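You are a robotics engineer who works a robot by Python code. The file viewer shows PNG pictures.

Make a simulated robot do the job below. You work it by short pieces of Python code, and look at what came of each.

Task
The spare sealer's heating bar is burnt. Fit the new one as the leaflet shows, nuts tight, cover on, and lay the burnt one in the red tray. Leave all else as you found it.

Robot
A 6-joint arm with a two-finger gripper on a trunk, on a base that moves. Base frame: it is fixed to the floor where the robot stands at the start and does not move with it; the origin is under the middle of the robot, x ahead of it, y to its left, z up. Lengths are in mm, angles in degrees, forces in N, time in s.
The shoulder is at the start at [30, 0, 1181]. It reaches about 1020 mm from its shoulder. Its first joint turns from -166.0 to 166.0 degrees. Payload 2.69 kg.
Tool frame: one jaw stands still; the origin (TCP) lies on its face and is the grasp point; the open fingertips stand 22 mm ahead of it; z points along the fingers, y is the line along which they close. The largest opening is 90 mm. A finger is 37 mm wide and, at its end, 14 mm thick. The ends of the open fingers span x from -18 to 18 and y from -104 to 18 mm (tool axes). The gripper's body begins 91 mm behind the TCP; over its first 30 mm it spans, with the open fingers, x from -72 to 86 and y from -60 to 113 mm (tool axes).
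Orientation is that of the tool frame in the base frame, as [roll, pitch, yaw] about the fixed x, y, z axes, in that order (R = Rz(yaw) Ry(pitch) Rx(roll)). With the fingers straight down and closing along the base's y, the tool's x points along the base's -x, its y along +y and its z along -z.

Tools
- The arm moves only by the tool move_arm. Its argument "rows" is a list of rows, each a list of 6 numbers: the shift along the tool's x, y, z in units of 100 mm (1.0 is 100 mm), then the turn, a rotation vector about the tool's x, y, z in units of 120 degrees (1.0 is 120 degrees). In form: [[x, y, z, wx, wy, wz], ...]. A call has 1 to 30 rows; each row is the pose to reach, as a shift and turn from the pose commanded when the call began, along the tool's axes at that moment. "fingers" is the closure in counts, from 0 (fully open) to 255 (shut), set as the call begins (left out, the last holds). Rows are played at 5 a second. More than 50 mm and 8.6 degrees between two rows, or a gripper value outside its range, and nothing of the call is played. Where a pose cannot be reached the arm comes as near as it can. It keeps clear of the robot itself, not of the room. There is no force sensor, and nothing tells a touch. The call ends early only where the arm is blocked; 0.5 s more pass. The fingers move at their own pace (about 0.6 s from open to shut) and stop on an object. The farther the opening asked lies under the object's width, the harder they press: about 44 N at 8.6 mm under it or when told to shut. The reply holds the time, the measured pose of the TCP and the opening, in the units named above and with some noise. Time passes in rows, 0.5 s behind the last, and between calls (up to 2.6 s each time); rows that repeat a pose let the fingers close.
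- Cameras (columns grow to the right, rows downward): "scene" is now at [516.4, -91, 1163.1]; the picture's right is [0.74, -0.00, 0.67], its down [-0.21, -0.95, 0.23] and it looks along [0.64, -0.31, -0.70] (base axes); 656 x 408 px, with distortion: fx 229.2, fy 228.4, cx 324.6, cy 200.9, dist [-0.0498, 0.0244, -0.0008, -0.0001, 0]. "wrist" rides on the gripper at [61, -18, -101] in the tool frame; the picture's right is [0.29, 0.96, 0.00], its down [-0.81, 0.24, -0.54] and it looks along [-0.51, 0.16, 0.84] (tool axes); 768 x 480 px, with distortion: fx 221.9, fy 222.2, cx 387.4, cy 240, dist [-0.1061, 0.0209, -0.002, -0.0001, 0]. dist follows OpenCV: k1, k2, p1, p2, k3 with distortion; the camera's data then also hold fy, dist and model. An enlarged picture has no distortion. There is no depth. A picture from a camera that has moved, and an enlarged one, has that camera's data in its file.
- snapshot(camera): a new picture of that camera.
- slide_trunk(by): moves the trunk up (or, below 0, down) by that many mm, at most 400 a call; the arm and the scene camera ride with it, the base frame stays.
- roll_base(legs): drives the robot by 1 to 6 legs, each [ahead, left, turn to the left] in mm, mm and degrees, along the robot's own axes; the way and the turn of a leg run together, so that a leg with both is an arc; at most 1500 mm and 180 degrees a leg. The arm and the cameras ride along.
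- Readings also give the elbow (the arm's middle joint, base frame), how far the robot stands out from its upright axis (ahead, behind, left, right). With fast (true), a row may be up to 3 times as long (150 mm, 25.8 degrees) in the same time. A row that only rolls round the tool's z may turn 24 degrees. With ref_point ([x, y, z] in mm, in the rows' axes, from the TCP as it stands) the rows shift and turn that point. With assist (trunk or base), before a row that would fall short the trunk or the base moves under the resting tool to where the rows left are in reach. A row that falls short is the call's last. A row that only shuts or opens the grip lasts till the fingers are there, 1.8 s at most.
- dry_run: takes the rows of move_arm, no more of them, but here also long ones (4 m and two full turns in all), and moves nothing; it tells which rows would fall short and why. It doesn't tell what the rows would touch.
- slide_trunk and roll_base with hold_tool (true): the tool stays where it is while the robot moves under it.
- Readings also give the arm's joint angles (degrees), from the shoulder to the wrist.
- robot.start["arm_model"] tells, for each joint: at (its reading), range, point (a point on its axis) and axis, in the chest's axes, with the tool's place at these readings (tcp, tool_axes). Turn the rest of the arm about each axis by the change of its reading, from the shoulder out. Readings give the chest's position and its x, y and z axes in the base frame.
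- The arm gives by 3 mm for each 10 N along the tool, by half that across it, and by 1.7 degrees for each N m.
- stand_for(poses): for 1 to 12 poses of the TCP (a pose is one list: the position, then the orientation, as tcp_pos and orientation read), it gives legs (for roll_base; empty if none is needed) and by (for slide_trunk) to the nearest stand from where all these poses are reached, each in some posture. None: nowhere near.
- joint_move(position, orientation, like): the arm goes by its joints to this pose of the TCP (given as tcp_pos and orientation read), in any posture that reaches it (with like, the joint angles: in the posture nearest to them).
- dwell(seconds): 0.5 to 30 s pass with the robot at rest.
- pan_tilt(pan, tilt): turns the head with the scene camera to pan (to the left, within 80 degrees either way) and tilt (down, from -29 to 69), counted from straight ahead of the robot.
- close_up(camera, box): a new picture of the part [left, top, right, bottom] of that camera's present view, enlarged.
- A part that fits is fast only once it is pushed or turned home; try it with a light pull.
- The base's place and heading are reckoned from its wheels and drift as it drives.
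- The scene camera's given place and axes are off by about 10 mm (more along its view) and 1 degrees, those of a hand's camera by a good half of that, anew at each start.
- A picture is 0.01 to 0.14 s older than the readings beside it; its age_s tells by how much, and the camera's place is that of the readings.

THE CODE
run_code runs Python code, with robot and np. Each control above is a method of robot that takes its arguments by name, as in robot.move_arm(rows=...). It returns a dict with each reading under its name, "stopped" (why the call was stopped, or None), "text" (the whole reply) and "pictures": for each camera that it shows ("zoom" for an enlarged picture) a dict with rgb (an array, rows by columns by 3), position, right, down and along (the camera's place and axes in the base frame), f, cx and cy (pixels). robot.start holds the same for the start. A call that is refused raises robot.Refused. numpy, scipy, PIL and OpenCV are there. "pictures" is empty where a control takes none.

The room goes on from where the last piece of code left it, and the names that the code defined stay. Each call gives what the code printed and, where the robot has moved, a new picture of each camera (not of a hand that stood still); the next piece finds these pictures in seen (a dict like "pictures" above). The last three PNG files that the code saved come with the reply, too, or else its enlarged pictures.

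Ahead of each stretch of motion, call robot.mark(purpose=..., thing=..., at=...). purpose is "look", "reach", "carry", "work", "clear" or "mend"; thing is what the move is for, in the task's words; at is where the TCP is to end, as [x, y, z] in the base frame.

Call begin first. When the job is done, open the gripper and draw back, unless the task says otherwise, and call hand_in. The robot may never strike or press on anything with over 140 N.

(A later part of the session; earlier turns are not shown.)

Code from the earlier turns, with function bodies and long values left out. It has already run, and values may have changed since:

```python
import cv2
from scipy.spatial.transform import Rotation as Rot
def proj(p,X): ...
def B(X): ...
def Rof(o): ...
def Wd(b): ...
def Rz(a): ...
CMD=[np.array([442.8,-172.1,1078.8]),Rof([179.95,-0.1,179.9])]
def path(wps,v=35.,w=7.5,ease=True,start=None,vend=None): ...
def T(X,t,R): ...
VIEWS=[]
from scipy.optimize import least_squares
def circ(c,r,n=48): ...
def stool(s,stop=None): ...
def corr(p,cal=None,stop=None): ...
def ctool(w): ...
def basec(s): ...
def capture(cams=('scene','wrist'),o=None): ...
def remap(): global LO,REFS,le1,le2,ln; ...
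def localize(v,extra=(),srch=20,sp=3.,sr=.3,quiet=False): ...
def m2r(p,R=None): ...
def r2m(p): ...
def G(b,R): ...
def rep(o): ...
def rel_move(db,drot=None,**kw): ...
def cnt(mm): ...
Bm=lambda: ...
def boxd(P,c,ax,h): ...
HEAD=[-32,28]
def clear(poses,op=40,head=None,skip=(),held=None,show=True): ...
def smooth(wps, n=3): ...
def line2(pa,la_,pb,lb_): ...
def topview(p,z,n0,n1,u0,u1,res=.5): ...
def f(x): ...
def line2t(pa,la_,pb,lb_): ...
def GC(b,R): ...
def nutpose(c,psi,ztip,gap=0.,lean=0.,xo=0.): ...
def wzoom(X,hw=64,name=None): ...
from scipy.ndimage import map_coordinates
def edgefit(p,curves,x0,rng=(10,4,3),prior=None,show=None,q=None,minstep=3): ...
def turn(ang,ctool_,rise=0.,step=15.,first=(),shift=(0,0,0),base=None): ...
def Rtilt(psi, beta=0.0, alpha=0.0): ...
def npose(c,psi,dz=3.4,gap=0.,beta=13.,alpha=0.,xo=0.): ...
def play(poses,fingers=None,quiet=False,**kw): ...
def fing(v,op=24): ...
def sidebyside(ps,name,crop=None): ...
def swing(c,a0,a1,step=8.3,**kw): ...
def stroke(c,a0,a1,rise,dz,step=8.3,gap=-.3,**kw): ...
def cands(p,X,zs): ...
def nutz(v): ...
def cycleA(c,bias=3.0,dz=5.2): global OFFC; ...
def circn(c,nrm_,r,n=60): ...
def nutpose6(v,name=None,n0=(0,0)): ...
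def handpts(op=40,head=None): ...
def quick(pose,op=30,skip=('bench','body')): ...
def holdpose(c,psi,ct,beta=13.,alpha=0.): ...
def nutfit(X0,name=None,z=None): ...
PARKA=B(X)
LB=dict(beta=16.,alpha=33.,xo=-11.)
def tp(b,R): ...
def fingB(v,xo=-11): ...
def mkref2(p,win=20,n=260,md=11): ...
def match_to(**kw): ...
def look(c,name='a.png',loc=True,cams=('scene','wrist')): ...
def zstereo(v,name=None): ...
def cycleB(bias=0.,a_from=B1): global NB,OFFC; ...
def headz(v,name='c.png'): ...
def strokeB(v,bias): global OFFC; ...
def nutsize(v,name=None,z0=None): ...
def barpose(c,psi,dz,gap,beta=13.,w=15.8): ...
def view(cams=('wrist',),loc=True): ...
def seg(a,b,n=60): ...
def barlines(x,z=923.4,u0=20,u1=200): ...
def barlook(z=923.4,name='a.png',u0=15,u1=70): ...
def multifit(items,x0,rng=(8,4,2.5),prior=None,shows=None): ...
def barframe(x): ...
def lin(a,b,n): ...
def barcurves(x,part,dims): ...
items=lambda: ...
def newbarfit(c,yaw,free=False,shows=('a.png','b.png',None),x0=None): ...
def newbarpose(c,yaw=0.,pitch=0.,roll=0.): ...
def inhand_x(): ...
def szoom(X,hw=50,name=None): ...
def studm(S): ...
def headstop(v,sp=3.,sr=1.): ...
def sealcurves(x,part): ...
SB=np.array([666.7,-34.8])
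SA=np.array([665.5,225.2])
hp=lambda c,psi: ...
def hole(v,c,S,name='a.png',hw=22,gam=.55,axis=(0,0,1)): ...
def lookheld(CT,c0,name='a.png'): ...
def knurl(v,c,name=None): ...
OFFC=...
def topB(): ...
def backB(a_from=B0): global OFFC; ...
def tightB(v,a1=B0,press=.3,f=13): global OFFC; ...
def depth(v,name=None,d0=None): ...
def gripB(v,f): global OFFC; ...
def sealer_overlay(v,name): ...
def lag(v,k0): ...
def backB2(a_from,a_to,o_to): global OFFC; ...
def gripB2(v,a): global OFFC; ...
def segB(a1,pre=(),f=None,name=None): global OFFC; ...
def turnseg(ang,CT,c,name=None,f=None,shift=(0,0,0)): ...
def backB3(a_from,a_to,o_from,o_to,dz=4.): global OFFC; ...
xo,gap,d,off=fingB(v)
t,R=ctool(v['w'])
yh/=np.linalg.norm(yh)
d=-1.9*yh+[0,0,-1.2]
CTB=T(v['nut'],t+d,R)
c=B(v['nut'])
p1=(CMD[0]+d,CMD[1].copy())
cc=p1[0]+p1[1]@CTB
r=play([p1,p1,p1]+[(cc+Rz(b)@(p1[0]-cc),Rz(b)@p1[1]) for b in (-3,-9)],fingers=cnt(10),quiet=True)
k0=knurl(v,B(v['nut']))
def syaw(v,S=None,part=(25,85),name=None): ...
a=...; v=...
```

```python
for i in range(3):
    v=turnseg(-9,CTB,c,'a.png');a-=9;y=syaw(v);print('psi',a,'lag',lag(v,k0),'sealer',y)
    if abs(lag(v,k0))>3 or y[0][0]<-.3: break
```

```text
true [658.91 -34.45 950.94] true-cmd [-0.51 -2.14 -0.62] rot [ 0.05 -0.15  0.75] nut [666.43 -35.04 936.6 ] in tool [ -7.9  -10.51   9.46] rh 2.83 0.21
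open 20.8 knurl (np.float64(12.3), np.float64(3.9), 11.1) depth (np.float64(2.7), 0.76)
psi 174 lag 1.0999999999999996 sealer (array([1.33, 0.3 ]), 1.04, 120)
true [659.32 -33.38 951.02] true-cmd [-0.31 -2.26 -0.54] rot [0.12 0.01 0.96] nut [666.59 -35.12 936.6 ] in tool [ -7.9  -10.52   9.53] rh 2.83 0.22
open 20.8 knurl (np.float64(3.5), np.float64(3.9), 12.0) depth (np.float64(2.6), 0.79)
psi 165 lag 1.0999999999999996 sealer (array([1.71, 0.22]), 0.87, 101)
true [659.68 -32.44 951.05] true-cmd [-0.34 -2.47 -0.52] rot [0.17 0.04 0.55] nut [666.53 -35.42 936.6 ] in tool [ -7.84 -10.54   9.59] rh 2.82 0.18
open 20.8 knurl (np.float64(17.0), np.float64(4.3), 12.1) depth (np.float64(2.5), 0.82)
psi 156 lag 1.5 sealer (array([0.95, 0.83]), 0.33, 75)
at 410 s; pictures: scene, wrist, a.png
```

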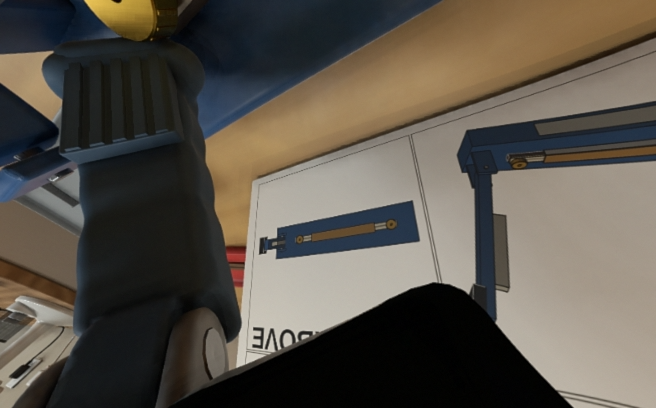

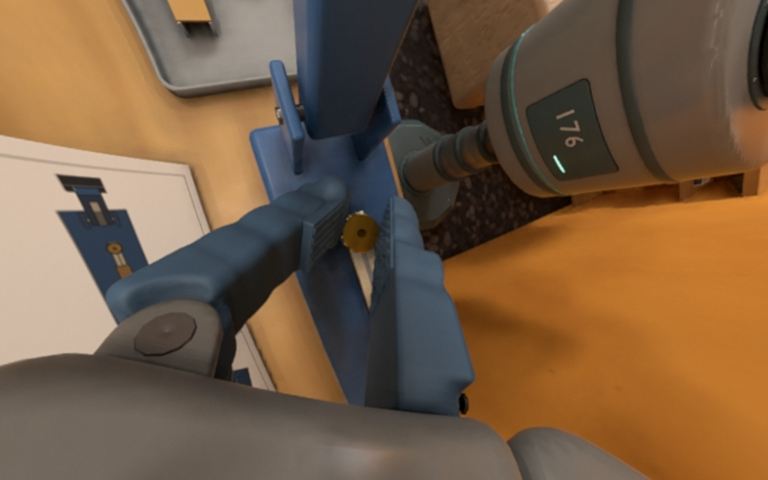

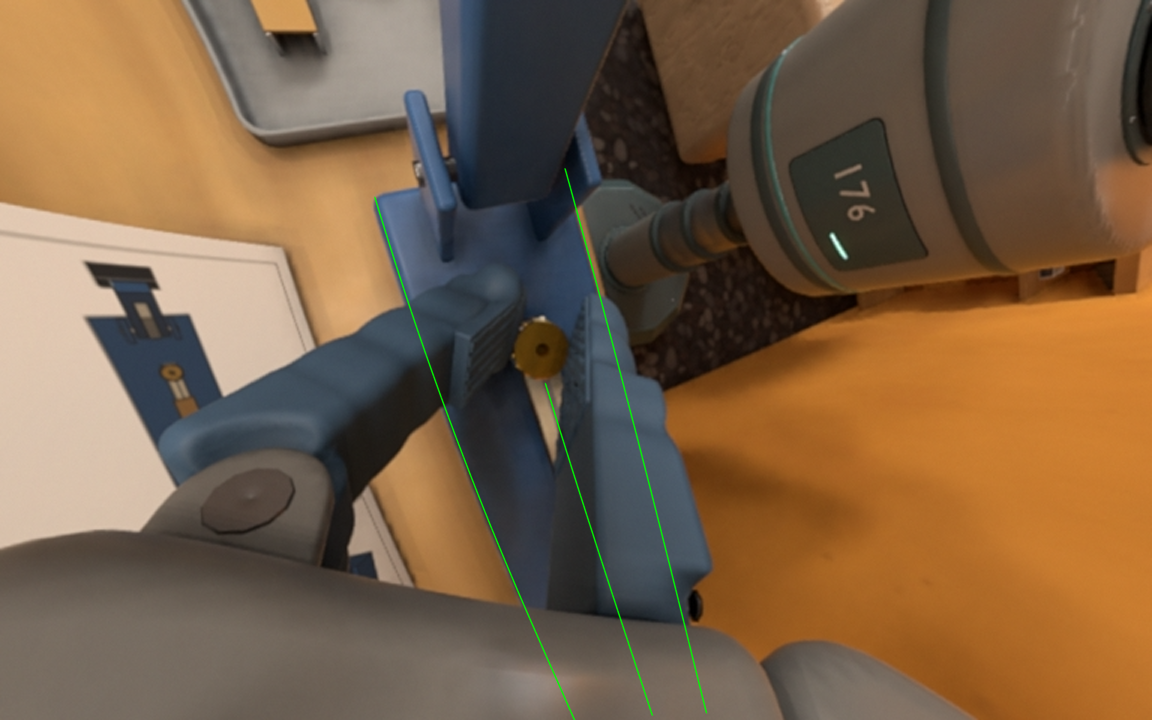

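```python
def depth2(v,name=None):
    p=v['z'];X=v['nut'];q=corr(p);g=np.log(cv2.GaussianBlur(np.asarray(p['rgb']).astype(np.float32),(0,0),.8).sum(2)+15)
    def ring(c,r0,w,ok=None,n=48):
        a=np.linspace(0,2*np.pi,n,endpoint=False);rr=np.arange(r0-w,r0+w+.001,.025)
        P=c[None,None]+rr[None,:,None]*np.c_[np.cos(a),np.sin(a),0*a][:,None]
        u=proj(q,P.reshape(-1,3));s=map_coordinates(g,u[:,::-1].T,order=3).reshape(n,-1)
        d=np.abs(s[:,8:]-s[:,:-8]);j=d.argmax(1);re=rr[4:-4][j];wt=d.max(1)
        A=np.c_[np.cos(a),np.sin(a),np.ones(n)]
        r_=least_squares(lambda x:(A@x-re)*np.minimum(wt,.3),[0,0,r0],loss='cauchy',f_scale=.01)
        return c+[r_.x[0],r_.x[1],0],r_.x[2]
    H,rh=ring(X,2.82,.4);H,rh=ring(H,rh,.3)
    d=(H-q['position']);d/=-d[2];best=None
    for d0 in np.arange(2,6,.2):
        a=proj(q,circ(H-[0,0,d0],1.25,40));b=proj(q,circ(H-[0,0,d0],1.8,40))
        s=np.mean(map_coordinates(g,a[:,::-1].T,order=1)-map_coordinates(g,b[:,::-1].T,order=1))
        if best is None or s>best[0]: best=(s,d0)
    C,rt=ring(H-[0,0,best[1]],1.5,.45);C,rt=ring(C,rt,.3)
    dd=(C-q['position']);dd/=-dd[2];e=(H-C)[:2];k=e@dd[:2]/(dd[:2]@dd[:2]);side=np.cross(dd[:2]/np.linalg.norm(dd[:2]),e)
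    return round(best[1]+k,2),round(float(side),2),round(rh,2),round(rt,2)
VV=[w for w in VIEWS if 'nut' in w and int(w['name'])>=87 and abs(B(w['nut'])[1]+35)<3 and B(w['nut'])[2]<940]
for w in VV:
    t,R=ctool(w['w']);Rb=Bm()@R;psi=np.degrees(np.arctan2(Rb[1,1],Rb[0,1]))%360
    er=B(Rot.from_matrix(Rof(w['o']['orientation'])@w['cmd'][1].T).as_rotvec(degrees=True))
    print(w['name'],round(w['o']['time'] if 'time' in w['o'] else 0),round(psi),w['o']['opening'],depth2(w),'yaw err',er[2].round(2))
```

```text
89 0 267 20.7 (np.float64(5.76), 0.13, np.float64(2.86), np.float64(1.45)) yaw err 0.1
90 0 147 20.7 (np.float64(5.64), 0.0, np.float64(2.85), np.float64(1.47)) yaw err 0.13
91 0 267 33.0 (np.float64(5.96), -0.05, np.float64(2.84), np.float64(1.62)) yaw err -0.21
92 0 148 21.3 (np.float64(5.57), 0.02, np.float64(2.86), np.float64(1.52)) yaw err 0.19
93 0 267 32.0 (np.float64(5.88), 0.02, np.float64(2.85), np.float64(1.64)) yaw err 0.09
94 0 147 22.6 (np.float64(5.26), -0.01, np.float64(2.86), np.float64(1.53)) yaw err -0.07
95 0 267 32.3 (np.float64(5.24), 0.05, np.float64(2.85), np.float64(1.57)) yaw err -0.11
96 0 147 20.9 (np.float64(5.25), -0.03, np.float64(2.85), np.float64(1.54)) yaw err -0.01
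97 0 267 32.0 (np.float64(4.95), 0.02, np.float64(2.85), np.float64(1.56)) yaw err 0.2
98 0 147 21.8 (np.float64(4.89), -0.01, np.float64(2.86), np.float64(1.53)) yaw err 0.13
99 0 267 32.0 (np.float64(4.68), -0.0, np.float64(2.85), np.float64(1.58)) yaw err -0.11
100 0 148 20.8 (np.float64(4.61), -0.01, np.float64(2.85), np.float64(1.53)) yaw err 0.39
101 0 267 32.1 (np.float64(4.47), 0.01, np.float64(2.85), np.float64(1.59)) yaw err -0.15
102 0 148 21.3 (np.float64(4.34), -0.01, np.float64(2.85), np.float64(1.54)) yaw err 0.29
103 0 267 32.0 (np.float64(4.25), 0.02, np.float64(2.87), np.float64(1.6)) yaw err -0.06
104 0 147 22.4 (np.float64(4.03), -0.04, np.float64(2.84), np.float64(1.54)) yaw err 0.23
105 0 267 31.7 (np.float64(3.95), 0.01, np.float64(2.86), np.float64(1.61)) yaw err 0.01
106 0 147 20.9 (np.float64(3.8), -0.01, np.float64(2.84), np.float64(1.54)) yaw err 0.03
107 0 267 31.9 (np.float64(3.68), -0.02, np.float64(2.85), np.float64(1.6)) yaw err 0.05
108 0 148 21.3 (np.float64(3.54), -0.0, np.float64(2.83), np.float64(1.54)) yaw err 0.14
109 0 267 32.0 (np.float64(3.41), -0.01, np.float64(2.86), np.float64(1.61)) yaw err 0.19
110 0 233 22.4 (np.float64(3.27), -0.05, np.float64(2.82), np.float64(1.57)) yaw err 0.2
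111 0 200 22.4 (np.float64(3.31), -0.05, np.float64(2.84), np.float64(1.55)) yaw err 0.64
112 0 170 22.4 (np.float64(3.35), -0.01, np.float64(2.81), np.float64(1.54)) yaw err 0.54
113 0 147 22.4 (np.float64(3.18), 0.0, np.float64(2.83), np.float64(1.55)) yaw err -0.07
114 0 267 32.5 (np.float64(3.13), 0.01, np.float64(2.87), np.float64(1.62)) yaw err 0.06
115 0 242 21.3 (np.float64(3.06), -0.05, np.float64(2.82), np.float64(1.58)) yaw err 0.14
116 0 212 21.3 (np.float64(3.05), -0.06, np.float64(2.84), np.float64(1.56)) yaw err 0.29
117 0 182 20.8 (np.float64(3.09), -0.01, np.float64(2.82), np.float64(1.55)) yaw err 0.13
118 0 153 20.8 (np.float64(3.04), -0.01, np.float64(2.83), np.float64(1.55)) yaw err 0.29
119 0 227 31.7 (np.float64(2.91), -0.05, np.float64(2.82), np.float64(1.56)) yaw err -0.05
120 0 219 23.0 (np.float64(2.9), -0.04, np.float64(2.83), np.float64(1.56)) yaw err 0.15
121 0 203 23.0 (np.float64(3.01), -0.04, np.float64(2.79), np.float64(1.53)) yaw err 0.09
122 0 188 23.0 (np.float64(2.98), -0.03, np.float64(2.84), np.float64(1.56)) yaw err 0.34
123 0 172 23.0 (np.float64(2.87), 0.01, np.float64(2.82), np.float64(1.55)) yaw err 0.49
124 0 155 23.0 (np.float64(2.95), -0.02, np.float64(2.82), np.float64(1.55)) yaw err 0.24
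125 0 148 22.5 (np.float64(3.01), -0.02, np.float64(2.83), np.float64(1.55)) yaw err 0.43
126 0 219 32.2 (np.float64(2.8), -0.04, np.float64(2.84), np.float64(1.57)) yaw err -0.01
127 0 210 20.8 (np.float64(2.81), -0.05, np.float64(2.84), np.float64(1.56)) yaw err 0.34
128 0 202 20.8 (np.float64(2.88), -0.06, np.float64(2.81), np.float64(1.55)) yaw err 0.6
129 0 193 20.8 (np.float64(2.88), -0.04, np.float64(2.8), np.float64(1.54)) yaw err 0.35
130 0 184 20.8 (np.float64(2.87), -0.02, np.float64(2.83), np.float64(1.56)) yaw err 0.6
131 0 175 20.8 (np.float64(2.84), -0.03, np.float64(2.83), np.float64(1.55)) yaw err 0.45
132 0 166 20.8 (np.float64(2.84), -0.01, np.float64(2.83), np.float64(1.55)) yaw err 0.69
133 0 157 20.8 (np.float64(2.83), -0.01, np.float64(2.83), np.float64(1.55)) yaw err 0.69
134 0 148 20.8 (np.float64(2.86), -0.01, np.float64(2.83), np.float64(1.55)) yaw err 0.34
at 410 s; pictures: none, as the robot has not moved
```

```python
for w in [w for w in VIEWS if 'nut' in w and 'z' in w and int(w['name'])<78 and B(w['nut'])[2]>930]:
    try:
        t,R=ctool(w['w']);Rb=Bm()@R;psi=np.degrees(np.arctan2(Rb[1,1],Rb[0,1]))%360
        er=B(Rot.from_matrix(Rof(w['o']['orientation'])@w['cmd'][1].T).as_rotvec(degrees=True))
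        print(w['name'],B(w['nut']).round(1),round(psi),w['o']['opening'],[float(x) for x in depth2(w)],'yaw err',er[2].round(2))
    except Exception as e: print(w['name'],e)
```

```text
15 [667.4 225.6 936.9] 320 36.3 [5.84, 0.35, 2.83, 1.38] yaw err -0.21
16 [667.3 225.7 936.9] 320 11.4 [2.43, -0.13, 2.97, 1.61] yaw err -0.21
17 [667.4 225.6 936.9] 323 36.2 [6.33, -0.35, 2.53, 1.37] yaw err -1.51
18 [667.7 225.5 936.9] 340 36.2 [5.65, -0.17, 2.65, 1.59] yaw err 0.19
19 [667.7 225.5 936.9] 340 21.2 [5.52, -0.12, 2.45, 1.72] yaw err 0.09
20 [667.1 225.6 936.9] 14 21.2 [2.86, 0.06, 2.79, 1.53] yaw err -0.11
21 [667.1 224.6 937.7] 164 21.2 [5.72, -0.09, 2.46, 1.53] yaw err -0.11
22 [667.8 226.5 939.2] 308 20.9 [5.34, 0.17, 2.8, 1.33] yaw err -0.11
23 [667.5 225.8 938.1] 340 34.7 [4.09, -0.3, 2.67, 1.29] yaw err -0.01
24 [667.6 226.2 939.4] 308 21.2 [5.45, 0.2, 2.69, 1.42] yaw err 0.29
25 [667.5 226.2 939.2] 308 21.2 [5.57, 0.11, 2.64, 1.48] yaw err 0.29
26 [667.4 225.7 938.5] 340 35.0 [5.57, 0.13, 2.63, 1.41] yaw err 0.09
27 [667.2 225.8 939.2] 308 21.3 [5.54, -0.44, 2.68, 1.62] yaw err -0.01
28 [667.3 225.6 939.2] 340 35.1 [5.26, -0.4, 2.76, 1.5] yaw err 0.09
29 [666.7 225.8 939.9] 308 21.0 [5.16, -0.2, 2.76, 1.28] yaw err 0.09
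30 [666.8 225.6 939.8] 340 35.3 [5.8, -0.23, 2.77, 1.49] yaw err -0.21
31 [665.7 223.8 940.6] 308 21.6 [2.53, -0.01, 2.84, 1.61] yaw err 0.49
32 [665.9 222.1 971.1] 308 21.6 [6.47, -0.21, 2.91, 1.47] yaw err 0.29
36 [667.1 -34.7 937.1] 148 29.5 [3.02, -0.02, 2.81, 1.56] yaw err 0.33
37 [668.8 -35.9 937.1] 148 32.7 [8.02, 0.05, 2.54, 1.44] yaw err 0.2
38 [666.5 -34.8 936.6] 148 32.7 [3.06, -0.0, 2.82, 1.56] yaw err 0.2
39 [666.5 -35.1 936.6] 148 32.7 [3.0, -0.01, 2.83, 1.55] yaw err -0.25
40 [666.5 -34.6 936.6] 148 21.1 [3.04, -0.02, 2.83, 1.55] yaw err 0.05
41 [666.6 -35.2 936.6] 182 20.5 [3.06, -0.01, 2.81, 1.55] yaw err 0.16
42 [666.7 -34.9 936.8] 263 20.5 [3.03, -0.01, 2.85, 1.59] yaw err 0.06
43 [666.5 -34.8 936.8] 147 32.5 [3.22, -0.0, 2.83, 1.55] yaw err -0.01
44 [667.  -35.1 937.1] 267 22.5 [3.32, 0.0, 2.86, 1.6] yaw err 0.21
45 [666.8 -34.4 937.1] 147 32.0 [3.49, -0.01, 2.83, 1.55] yaw err 0.05
46 [666.6 -35.  937.4] 267 20.7 [3.51, -0.03, 2.82, 1.58] yaw err 0.15
47 [666.6 -34.9 937.4] 147 32.6 [3.74, -0.01, 2.83, 1.54] yaw err -0.01
48 [666.8 -34.9 937.7] 267 20.4 [3.89, -0.02, 2.85, 1.59] yaw err -0.1
49 [666.5 -35.  937.6] 147 32.4 [4.03, -0.02, 2.84, 1.55] yaw err -0.11
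50 [666.8 -35.  937.9] 267 20.5 [4.13, -0.01, 2.86, 1.58] yaw err -0.14
51 [666.5 -34.9 937.9] 147 32.9 [4.33, -0.02, 2.84, 1.54] yaw err 0.05
52 [666.7 -35.  938.2] 267 22.3 [4.35, -0.02, 2.84, 1.58] yaw err -0.2
53 [666.3 -35.6 938.2] 147 32.2 [4.55, -0.01, 2.85, 1.54] yaw err -0.26
54 [667.  -34.9 938.5] 267 20.8 [4.7, 0.02, 2.86, 1.59] yaw err 0.36
55 [666.6 -34.4 938.4] 147 32.0 [4.89, -0.05, 2.85, 1.54] yaw err 0.1
56 [667.  -35.  938.7] 267 20.9 [4.96, 0.05, 2.86, 1.56] yaw err -0.09
57 [666.5 -35.  938.7] 147 32.8 [5.2, -0.02, 2.86, 1.55] yaw err -0.01
58 [667.  -34.9 939. ] 267 22.8 [5.61, 0.06, 2.87, 1.65] yaw err 0.01
59 [666.6 -34.6 939. ] 147 32.8 [5.5, -0.02, 2.85, 1.54] yaw err -0.16
60 [666.8 -34.8 939.3] 267 20.9 [5.66, 0.0, 2.84, 1.63] yaw err 0.31
61 [666.6 -34.6 939.2] 147 32.1 [5.57, 0.0, 2.86, 1.52] yaw err 0.09
62 [666.8 -34.8 939.5] 267 21.0 [5.85, -0.02, 2.85, 1.6] yaw err -0.24
63 [666.3 -34.6 939.5] 147 32.0 [5.87, -0.01, 2.85, 1.51] yaw err 0.09
64 [667.5 -36.  939.8] 267 22.4 [2.44, 0.04, 2.91, 1.46] yaw err -0.01
65 [695.8  28.7 934. ] 261 22.4 [4.79, 0.09, 2.78, 1.7] yaw err -0.1
at 410 s; pictures: none, as the robot has not moved
```

```python
v=backB3(156,246,[-.3,-2.3,-.6],[-.3,-2.3,-.6],4.0);a=246
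xo,gap,d,off=fingB(v);print(xo,gap,d,off,depth2(v))
t,R=ctool(v['w']);yh=R[:,1]*[1,1,0];yh/=np.linalg.norm(yh);c=B(v['nut'])
dd=-(gap+.7)*yh+[0,0,np.clip(d-4.2,-1.2,1)];CTB=T(v['nut'],t+dd,R);print(CTB)
robot.mark(purpose='work',thing='nut at the hinge end',at=list(npose(c,190,4.5,0,**LB)[0]))
p1=(CMD[0]+dd,CMD[1].copy());cc=p1[0]+p1[1]@CTB
r=play([p1,p1,p1]+[(cc+Rz(b)@(p1[0]-cc),Rz(b)@p1[1]) for b in (-3,-9)],fingers=cnt(10),quiet=True);a-=9
v=look(c,None);k0=knurl(v,B(v['nut']));print('psi',a,'open',r['opening'],'knurl',k0,depth2(v))
for i in range(2):
    v=turnseg(-9,CTB,c,'a.png');a-=9;y=syaw(v);print('psi',a,'lag',lag(v,k0),'sealer',y,depth2(v))
    if abs(lag(v,k0))>3 or y[0][0]<-.3: break
```

```text
true [664.08 -43.42 952.17] true-cmd [ 0.65 -2.09 -0.69] rot [ 0.02  0.2  -0.3 ] nut [667.07 -34.61 936.6 ] in tool [ -9.19 -12.39   9.54] rh 2.83 0.13
open 32.0 knurl (np.float64(15.9), np.float64(4.0), 13.9) depth (np.float64(2.4), 1.15)
low tip [657.85 -47.3  924.38] bulb [676.04 -16.31 932.57] xo -10.82 gap 0.69
-10.819092314568508 0.6900411359882925 4.028909765220874 [ 0.65 -2.09 -0.69] (np.float64(2.7), -0.03, np.float64(2.82), np.float64(1.58))
[ -9.28 -11.     9.67]
true [664.13 -41.92 951.52] true-cmd [ 1.11 -2.19 -1.17] rot [-0.03 -0.16  0.12] nut [666.98 -34.57 936.6 ] in tool [ -9.5  -10.61   9.06] rh 2.82 0.09
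psi 237 open 21.0 knurl (np.float64(7.0), np.float64(3.8), 12.1) (np.float64(2.7), -0.05, np.float64(2.82), np.float64(1.56))
true [662.36 -42.65 952.33] true-cmd [ 0.42 -3.56 -0.36] rot [ 0.2  -0.08  0.36] nut [666.33 -36.01 936.6 ] in tool [ -9.78 -10.69   9.88] rh 2.83 0.07
open 21.2 knurl (np.float64(21.6), np.float64(4.6), 14.1) depth (np.float64(2.5), 1.0)
psi 228 lag 0.8000000000000007 sealer (array([ 1.02, -0.01]), 0.73, 110) (np.float64(2.75), -0.05, np.float64(2.84), np.float64(1.57))
true [661.33 -40.24 952.23] true-cmd [ 0.37 -1.92 -0.47] rot [ 0.04 -0.1   0.66] nut [666.48 -34.5  936.6 ] in tool [ -9.47 -10.75   9.92] rh 2.83 0.15
open 21.2 knurl (np.float64(14.9), np.float64(6.6), 11.9) depth (np.float64(2.5), 0.92)
psi 219 lag 2.8000000000000007 sealer (array([1.05, 0.34]), 0.88, 120) (np.float64(2.71), -0.06, np.float64(2.83), np.float64(1.56))
at 416 s; pictures: scene, wrist, a.png
```

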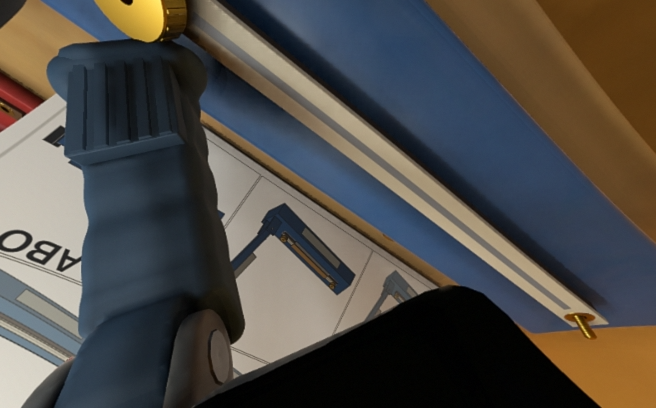

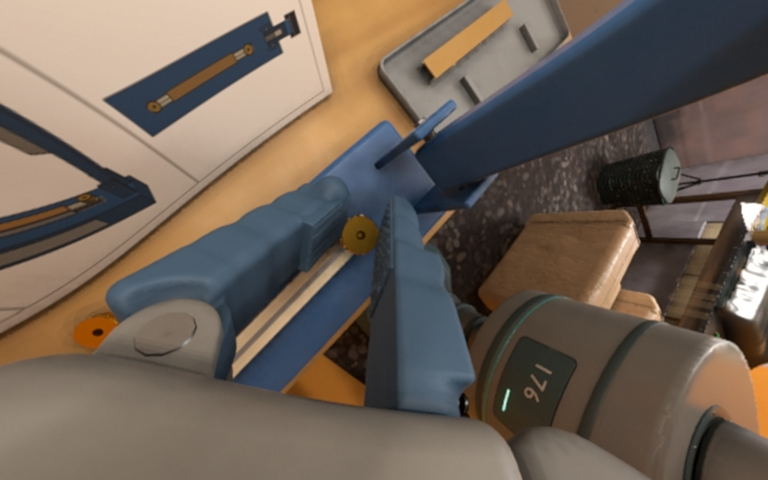

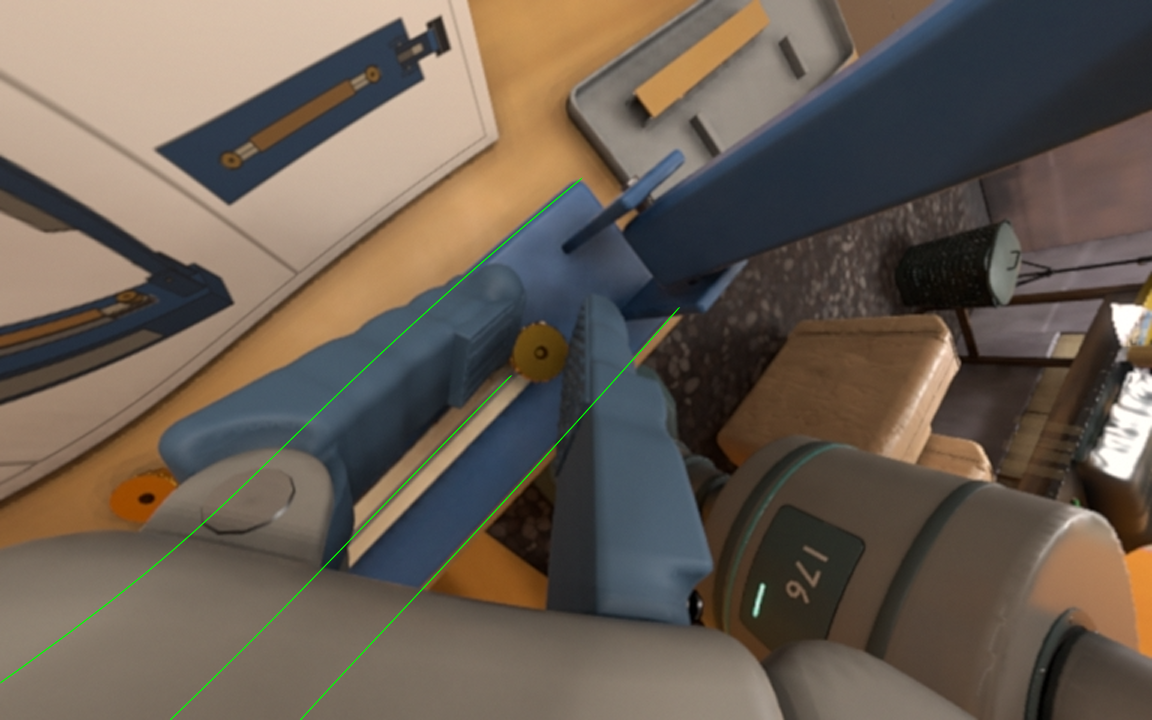

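```python
for i in range(2):
    v=turnseg(-8,CTB,c,'a.png');a-=8;y=syaw(v);print('psi',a,'lag',lag(v,k0),'sealer',y,depth2(v))
    if y[0][0]<0.2: break
```

```text
true [660.11 -39.77 951.63] true-cmd [-0.09 -2.27 -1.06] rot [ 0.27 -0.25  0.69] nut [666.38 -34.95 936.6 ] in tool [ -8.87 -10.84   9.61] rh 2.82 0.21
open 21.2 knurl (np.float64(8.5), np.float64(8.1), 10.9) depth (np.float64(2.6), 0.89)
psi 211 lag 4.300000000000001 sealer (array([1.19, 0.22]), 0.97, 120) (np.float64(2.83), -0.05, np.float64(2.82), np.float64(1.55))
true [659.86 -39.37 951.44] true-cmd [ 0.29 -2.79 -1.26] rot [ 0.26 -0.41  0.74] nut [667.06 -35.82 936.6 ] in tool [ -8.4  -10.98   9.66] rh 2.8 0.18
open 21.2 knurl (np.float64(2.3), np.float64(9.9), 12.5) depth (np.float64(2.7), 0.87)
psi 203 lag 6.199999999999999 sealer (array([1.18, 0.82]), 0.77, 120) (np.float64(2.84), -0.04, np.float64(2.8), np.float64(1.55))
at 417 s; pictures: scene, wrist, a.png
```

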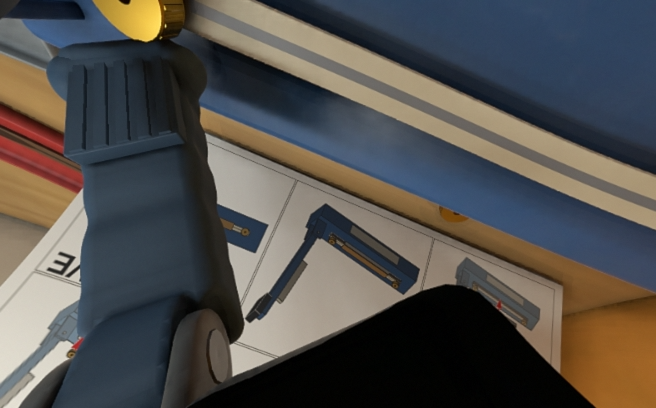

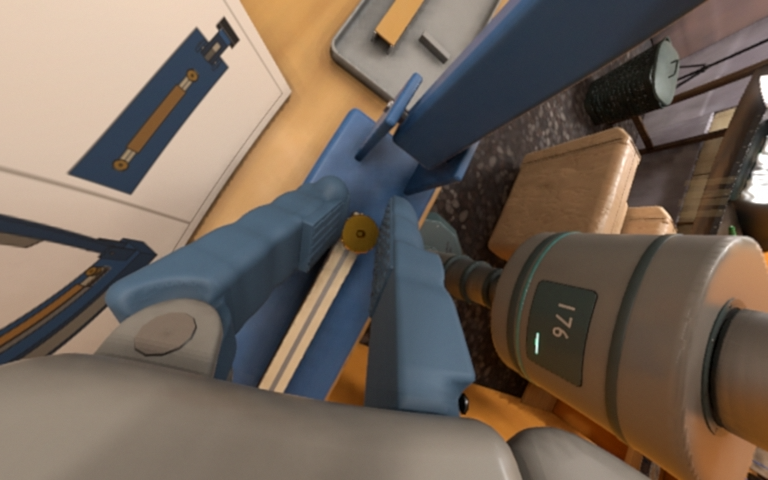

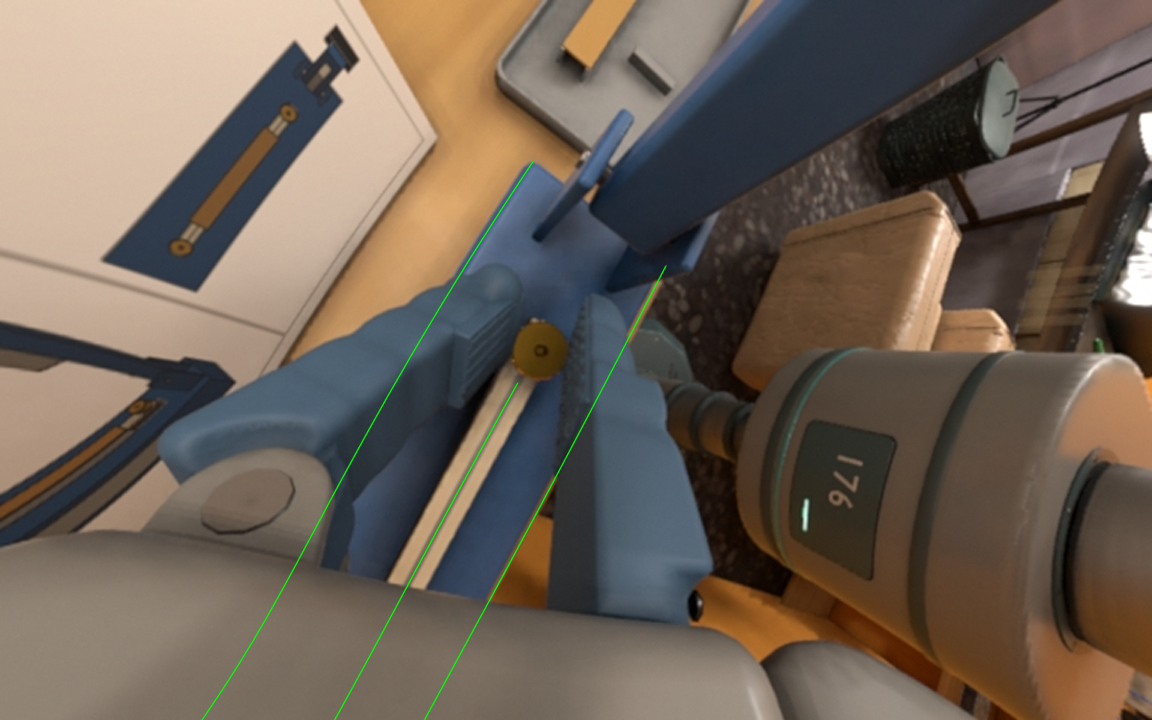

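```python
print(B(r2m(CMD[0])))
OFFC=np.array([.5,-1.3,-.6])
c=np.array([666.6,-35.,936.6])
w0=npose(c,203,2.,2.,**LB);w1=npose(c+[0,4,16],203,2.,3.,**LB)
def bp(b,psi,beta,alpha): return GC(b,Rtilt(psi,beta,alpha))
w2=bp([668,10,985],215,15,27);w3=bp([700,105,975],255,13,6);w4=npose([*PARKA[:2],935],270,3.3,3.);preA=npose(PARKA+[0,0,14],270,3.3,3.)
pp=path(smooth([w1,w2,w3,w4,preA],2),v=30,w=8,start=None);print(len(pp))
_=clear(pp,34,head=HEAD)
_=clear([npose(PARKA,270,3.3,1.)],32,head=HEAD)
for p in pp:
    t=r2m(p[0]);print(B(t).round(0),B(t+p[1]@[-18.5,0,22]).round(0),B(t+p[1]@[18.5,0,22]).round(0),B(t+p[1]@[-18,-45,10]).round(0))
```

```text
[659.57 -36.58 952.69]
14
{'arm': (36, 'finger', 0), 'cheeks': (27, 'finger', 0), 'body': (7, 'finger', 13), 'leaflet': (19, 'cam', 13), 'bench': (23, 'jaw', 13)} q [  -5.   40.    0.   81.  -37.   49. -141.    0.] [ -1.  56.   0. 105. -14.  58. -57.   0.]
{'body': (7, 'finger', 0), 'leaflet': (12, 'cam', 0), 'bench': (9, 'jaw', 0)} q [  -5.   58.    0.   80.  -15.   49. -140.    0.] [  -5.   58.    0.   80.  -15.   49. -140.    0.]
[657. -33. 967.] [650. -31. 939.] [663. -60. 959.] [693. -14. 939.]
[662. -10. 979.] [654.  -8. 951.] [670. -36. 970.] [695.  15. 951.]
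[668.  11. 982.] [659.  13. 955.] [678. -14. 972.] [697.  40. 955.]
[673.  28. 983.] [663.  30. 956.] [686.   5. 971.] [698.  61. 955.]
[679.  44. 982.] [667.  46. 956.] [693.  24. 968.] [698.  81. 955.]
[684.  60. 981.] [671.  61. 955.] [700.  41. 965.] [697.  99. 954.]
[689.  75. 979.] [675.  76. 954.] [707.  59. 962.] [697. 117. 954.]
[696.  90. 976.] [680.  91. 952.] [714.  77. 958.] [698. 134. 952.]
[705. 106. 971.] [688. 105. 948.] [724.  95. 952.] [701. 149. 949.]
[719. 120. 963.] [701. 118. 940.] [737. 113. 943.] [708. 164. 942.]
[736. 133. 946.] [717. 129. 924.] [754. 127. 925.] [720. 175. 926.]
[742. 138. 920.] [724. 133. 899.] [761. 133. 899.] [724. 180. 900.]
[742. 138. 901.] [724. 133. 879.] [761. 133. 879.] [724. 180. 881.]
[742. 138. 893.] [724. 133. 871.] [761. 133. 871.] [724. 180. 873.]
at 417 s; pictures: none, as the robot has not moved
```

```python
robot.mark(purpose='clear',thing='nut at the hinge end',at=list(w1[0]))
r=play([rel_move([0,0,.3])]*2,fingers=cnt(26),quiet=True)
w3=bp([712,112,980],258,13,5);w4=npose([*PARKA[:2],962],270,3.3,3.);w5=npose([*PARKA[:2],915],270,3.3,3.);preA=npose(PARKA+[0,0,13],270,3.3,3.)
OFFC=np.array([0,-2.2,-.8]);w0=npose(c,203,1.,2.,**LB)
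CM=[CMD[0].copy(),CMD[1].copy()];CMD[:]=[w0[0],w0[1]]
pp=[w0]+path(smooth([w1,w2,w3,w4,w5,preA],2),v=27,w=8);CMD[:]=CM
_=clear(pp,34,head=HEAD)
robot.mark(purpose='reach',thing='nut for the far end',at=list(npose(PARKA,270)[0]))
r=play(pp,fingers=cnt(33))
v=look(PARKA,'a.png');fing(v)
```

```text
{'arm': (30, 'finger', 0), 'cheeks': (23, 'finger', 0), 'body': (7, 'finger', 15), 'leaflet': (19, 'cam', 15), 'bench': (22, 'jaw', 15)} q [  -5.   40.    0.   80.  -38.   50. -142.    0.] [ -1.  57.   0. 105. -14.  58. -56.   0.]
t 422.0 map [742.21 138.1  894.58] err [0.1  0.13 3.01] rot err [-0.02 -0.28  0.04] open 32.5 q [-5.2, 55.5, 0.0, 82.0, -15.2, 49.3, -140.3] out [747.0, 270.0, 270.0, 270.0]
true [740.92 137.   892.29] true-cmd [-1.19 -0.97  0.71] rot [-0.01 -0.35  0.04] nut [742.34 149.87 866.55] in tool [  1.27 -18.34  22.19] rh 2.82 0.23
tip [741.05 132.04 870.85] bulb [740.98 167.46 877.55] gap 6.62
at 422 s; pictures: scene, wrist, a.png
```

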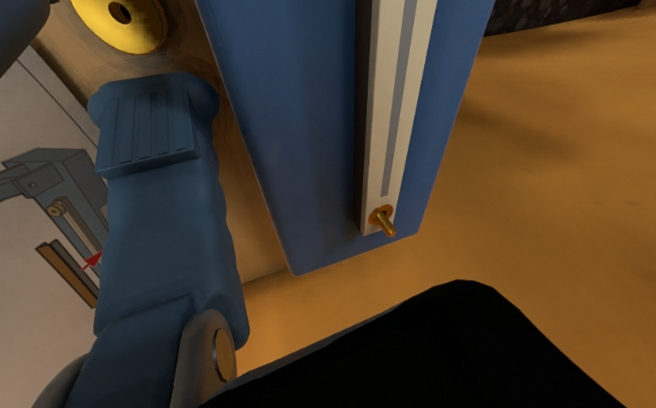

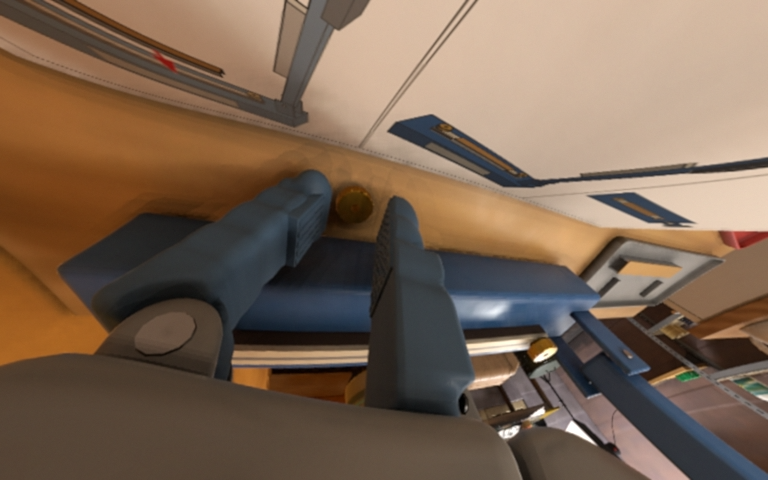

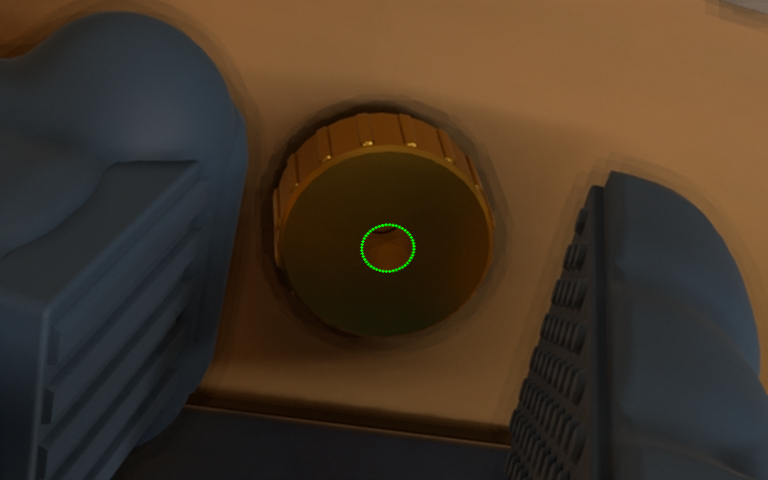

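```python
PARKA=B(v['nut']);OFFC=np.array([-.5,-1.2,0.])
pp=[npose(PARKA+[0,0,8],270,3.,2.,),npose(PARKA+[0,0,3],270,3.,1.2),npose(PARKA+[0,0,.5],270,3.,.7)]
r=play(pp,fingers=cnt(28.5))
v=look(PARKA,'a.png');fing(v)
```

```text
t 423.1 map [742.23 139.97 879.48] err [-0.61 -1.06  0.71] rot err [-0.02 -0.28  0.04] open 28.5 q [-5.3, 57.2, 0.0, 81.0, -15.3, 48.7, -140.0] out [750.0, 270.0, 270.0, 270.0]
true [742.58 139.65 878.86] true-cmd [-0.26 -1.38  0.08] rot [-0.03 -0.34  0.06] nut [742.58 150.06 866.55] in tool [ -0.06 -12.92   9.64] rh 2.82 0.14
tip [742.71 134.69 857.42] bulb [742.64 170.11 864.11] gap 1.19
at 423 s; pictures: scene, wrist, a.png
```

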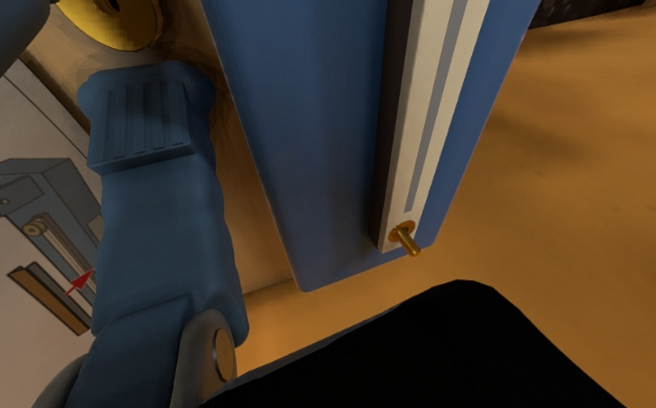

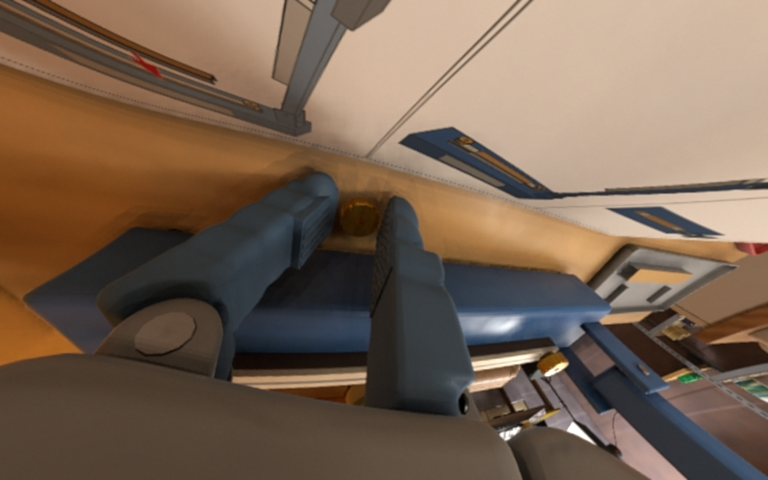

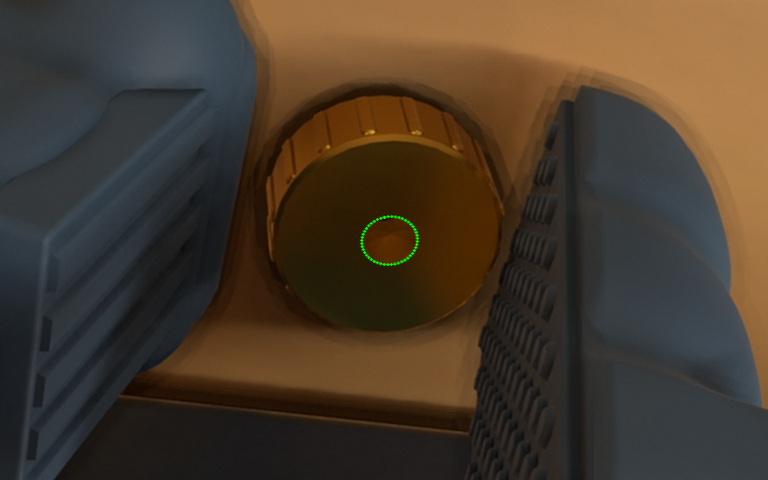

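```python
r=play([rel_move([0,.9,-1.3])],quiet=True)
r=play([rel_move([0,0,0])]*2,fingers=cnt(12))
v=look(PARKA,'a.png');fing(v);X6,n6=nutpose6(v,'b.png')
```

```text
t 424.6 map [744.05 141.78 876.58] err [ 1.21 -0.15 -0.89] rot err [-0.02 -0.18  0.04] open 20.3 q [-5.3, 57.6, 0.0, 80.6, -15.3, 48.8, -139.9] out [751.0, 270.0, 270.0, 270.0]
true [742.88 140.26 876.24] true-cmd [ 0.04 -1.67 -1.24] rot [-0.07 -0.25  0.05] nut [742.35 148.91 866.55] in tool [ -0.56 -10.61   7.48] rh 2.78 0.22
tip [742.97 135.29 854.81] bulb [742.91 170.71 861.47] gap -1.11
nut [742.36 148.89 866.6 ] tilt(n,u) [-2.39 -2.9 ] tool [ -0.55 -10.59   7.43] axis in tool [-2.14 15.76] 0.44
at 425 s; pictures: scene, wrist, a.png, b.png
```

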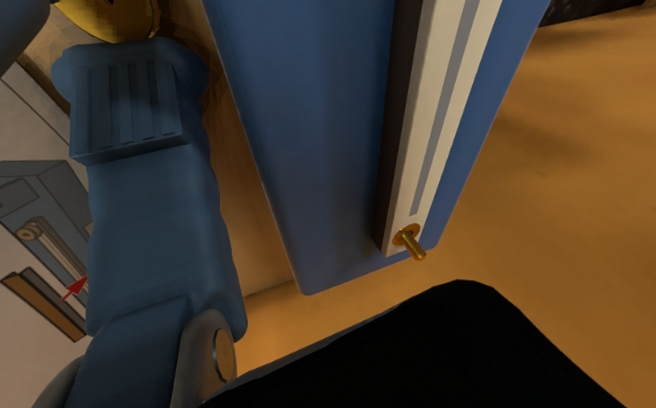

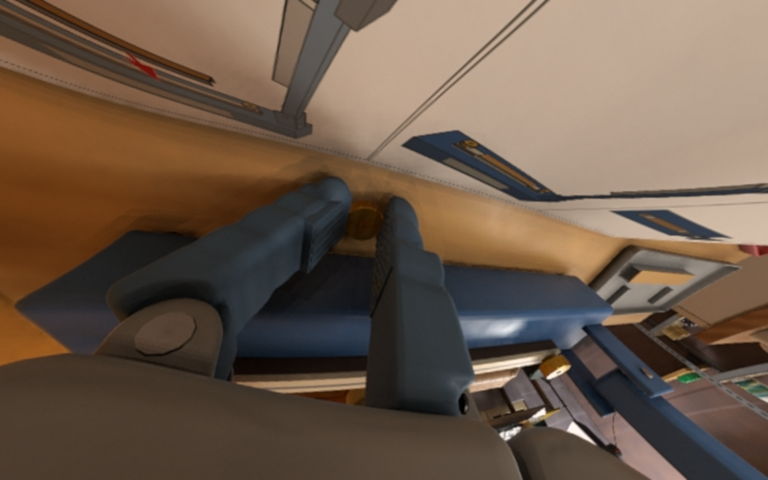

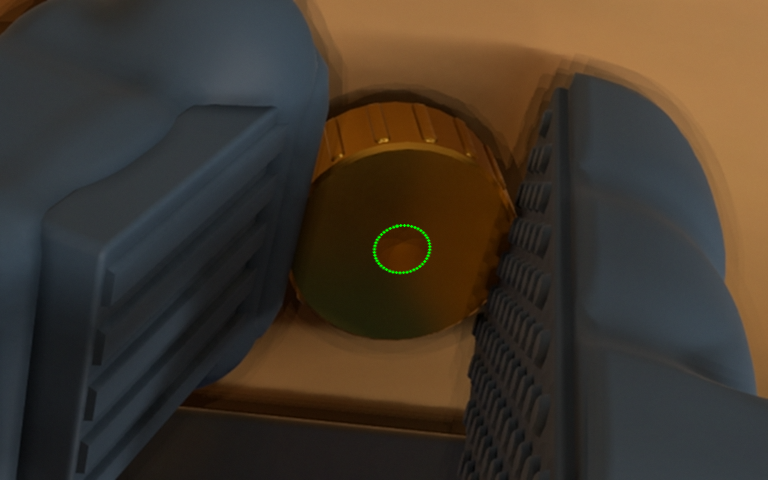

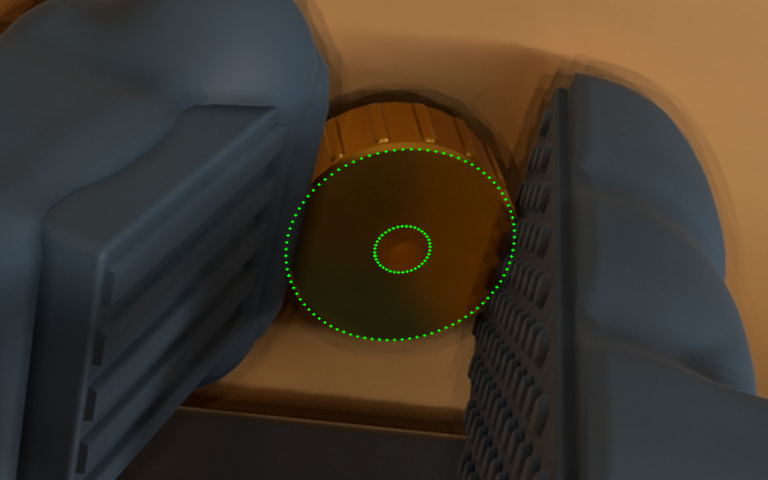

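```python
t,R=ctool(v['w']);CTA=T(v['nut'],t,R);print(CTA)
OFFC=np.array([.3,-1.5,-.6])
hp=lambda c,psi:holdpose(c,psi,CTA,13,0)
wps=[hp([742.4,149,890],270),hp([742.4,149,940],270),hp([735,156,972],274),hp([680,212,975],303),hp([*SA,967],308)]
pp=path(smooth(wps,2),v=27,w=7.5);print(len(pp));_=clear(pp,22,head=HEAD)
robot.mark(purpose='carry',thing='nut for the far end',at=list(hp([*SA,940],308)[0]))
r=play(pp)
v,c=lookheld(CTA,[*SA,967],None);X6,n6=nutpose6(v,'b.png')
ps=wzoom(Wd([*SA,940]),45,'a.png')
```

```text
[ -0.56 -10.61   7.48]
10
{'body': (8, 'finger', 0), 'wall': (24, 'cam', 9), 'leaflet': (18, 'cam', 0), 'bench': (26, 'jaw', 0)} q [ -16.   43.    0.   80.  -18.   46. -166.    0.] [  -5.   57.    0.   92.  -14.   56. -141.    0.]
t 427.3 map [671.43 218.44 979.18] err [ 0.45 -1.79  1.91] rot err [ 0.24 -0.15 -0.06] open 20.3 q [-15.8, 42.5, 0.0, 93.1, -18.1, 45.7, -165.4] out [692.0, 270.0, 270.0, 270.0]
true [671.27 218.52 977.86] true-cmd [ 0.29 -1.7   0.58] rot [ 0.28 -0.08  0.01] nut [665.24 224.41 967.  ] in tool [ -1.17 -10.55   8.73] rh 2.78 0.17
held nut at [665.51 225.05 968.2 ]
nut [665.18 224.32 966.94] tilt(n,u) [ 0.09 -2.58] tool [ -1.27 -10.53   8.8 ] axis in tool [-1.28 14.75] 0.31
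at 427 s; pictures: scene, wrist, b.png, a.png
```

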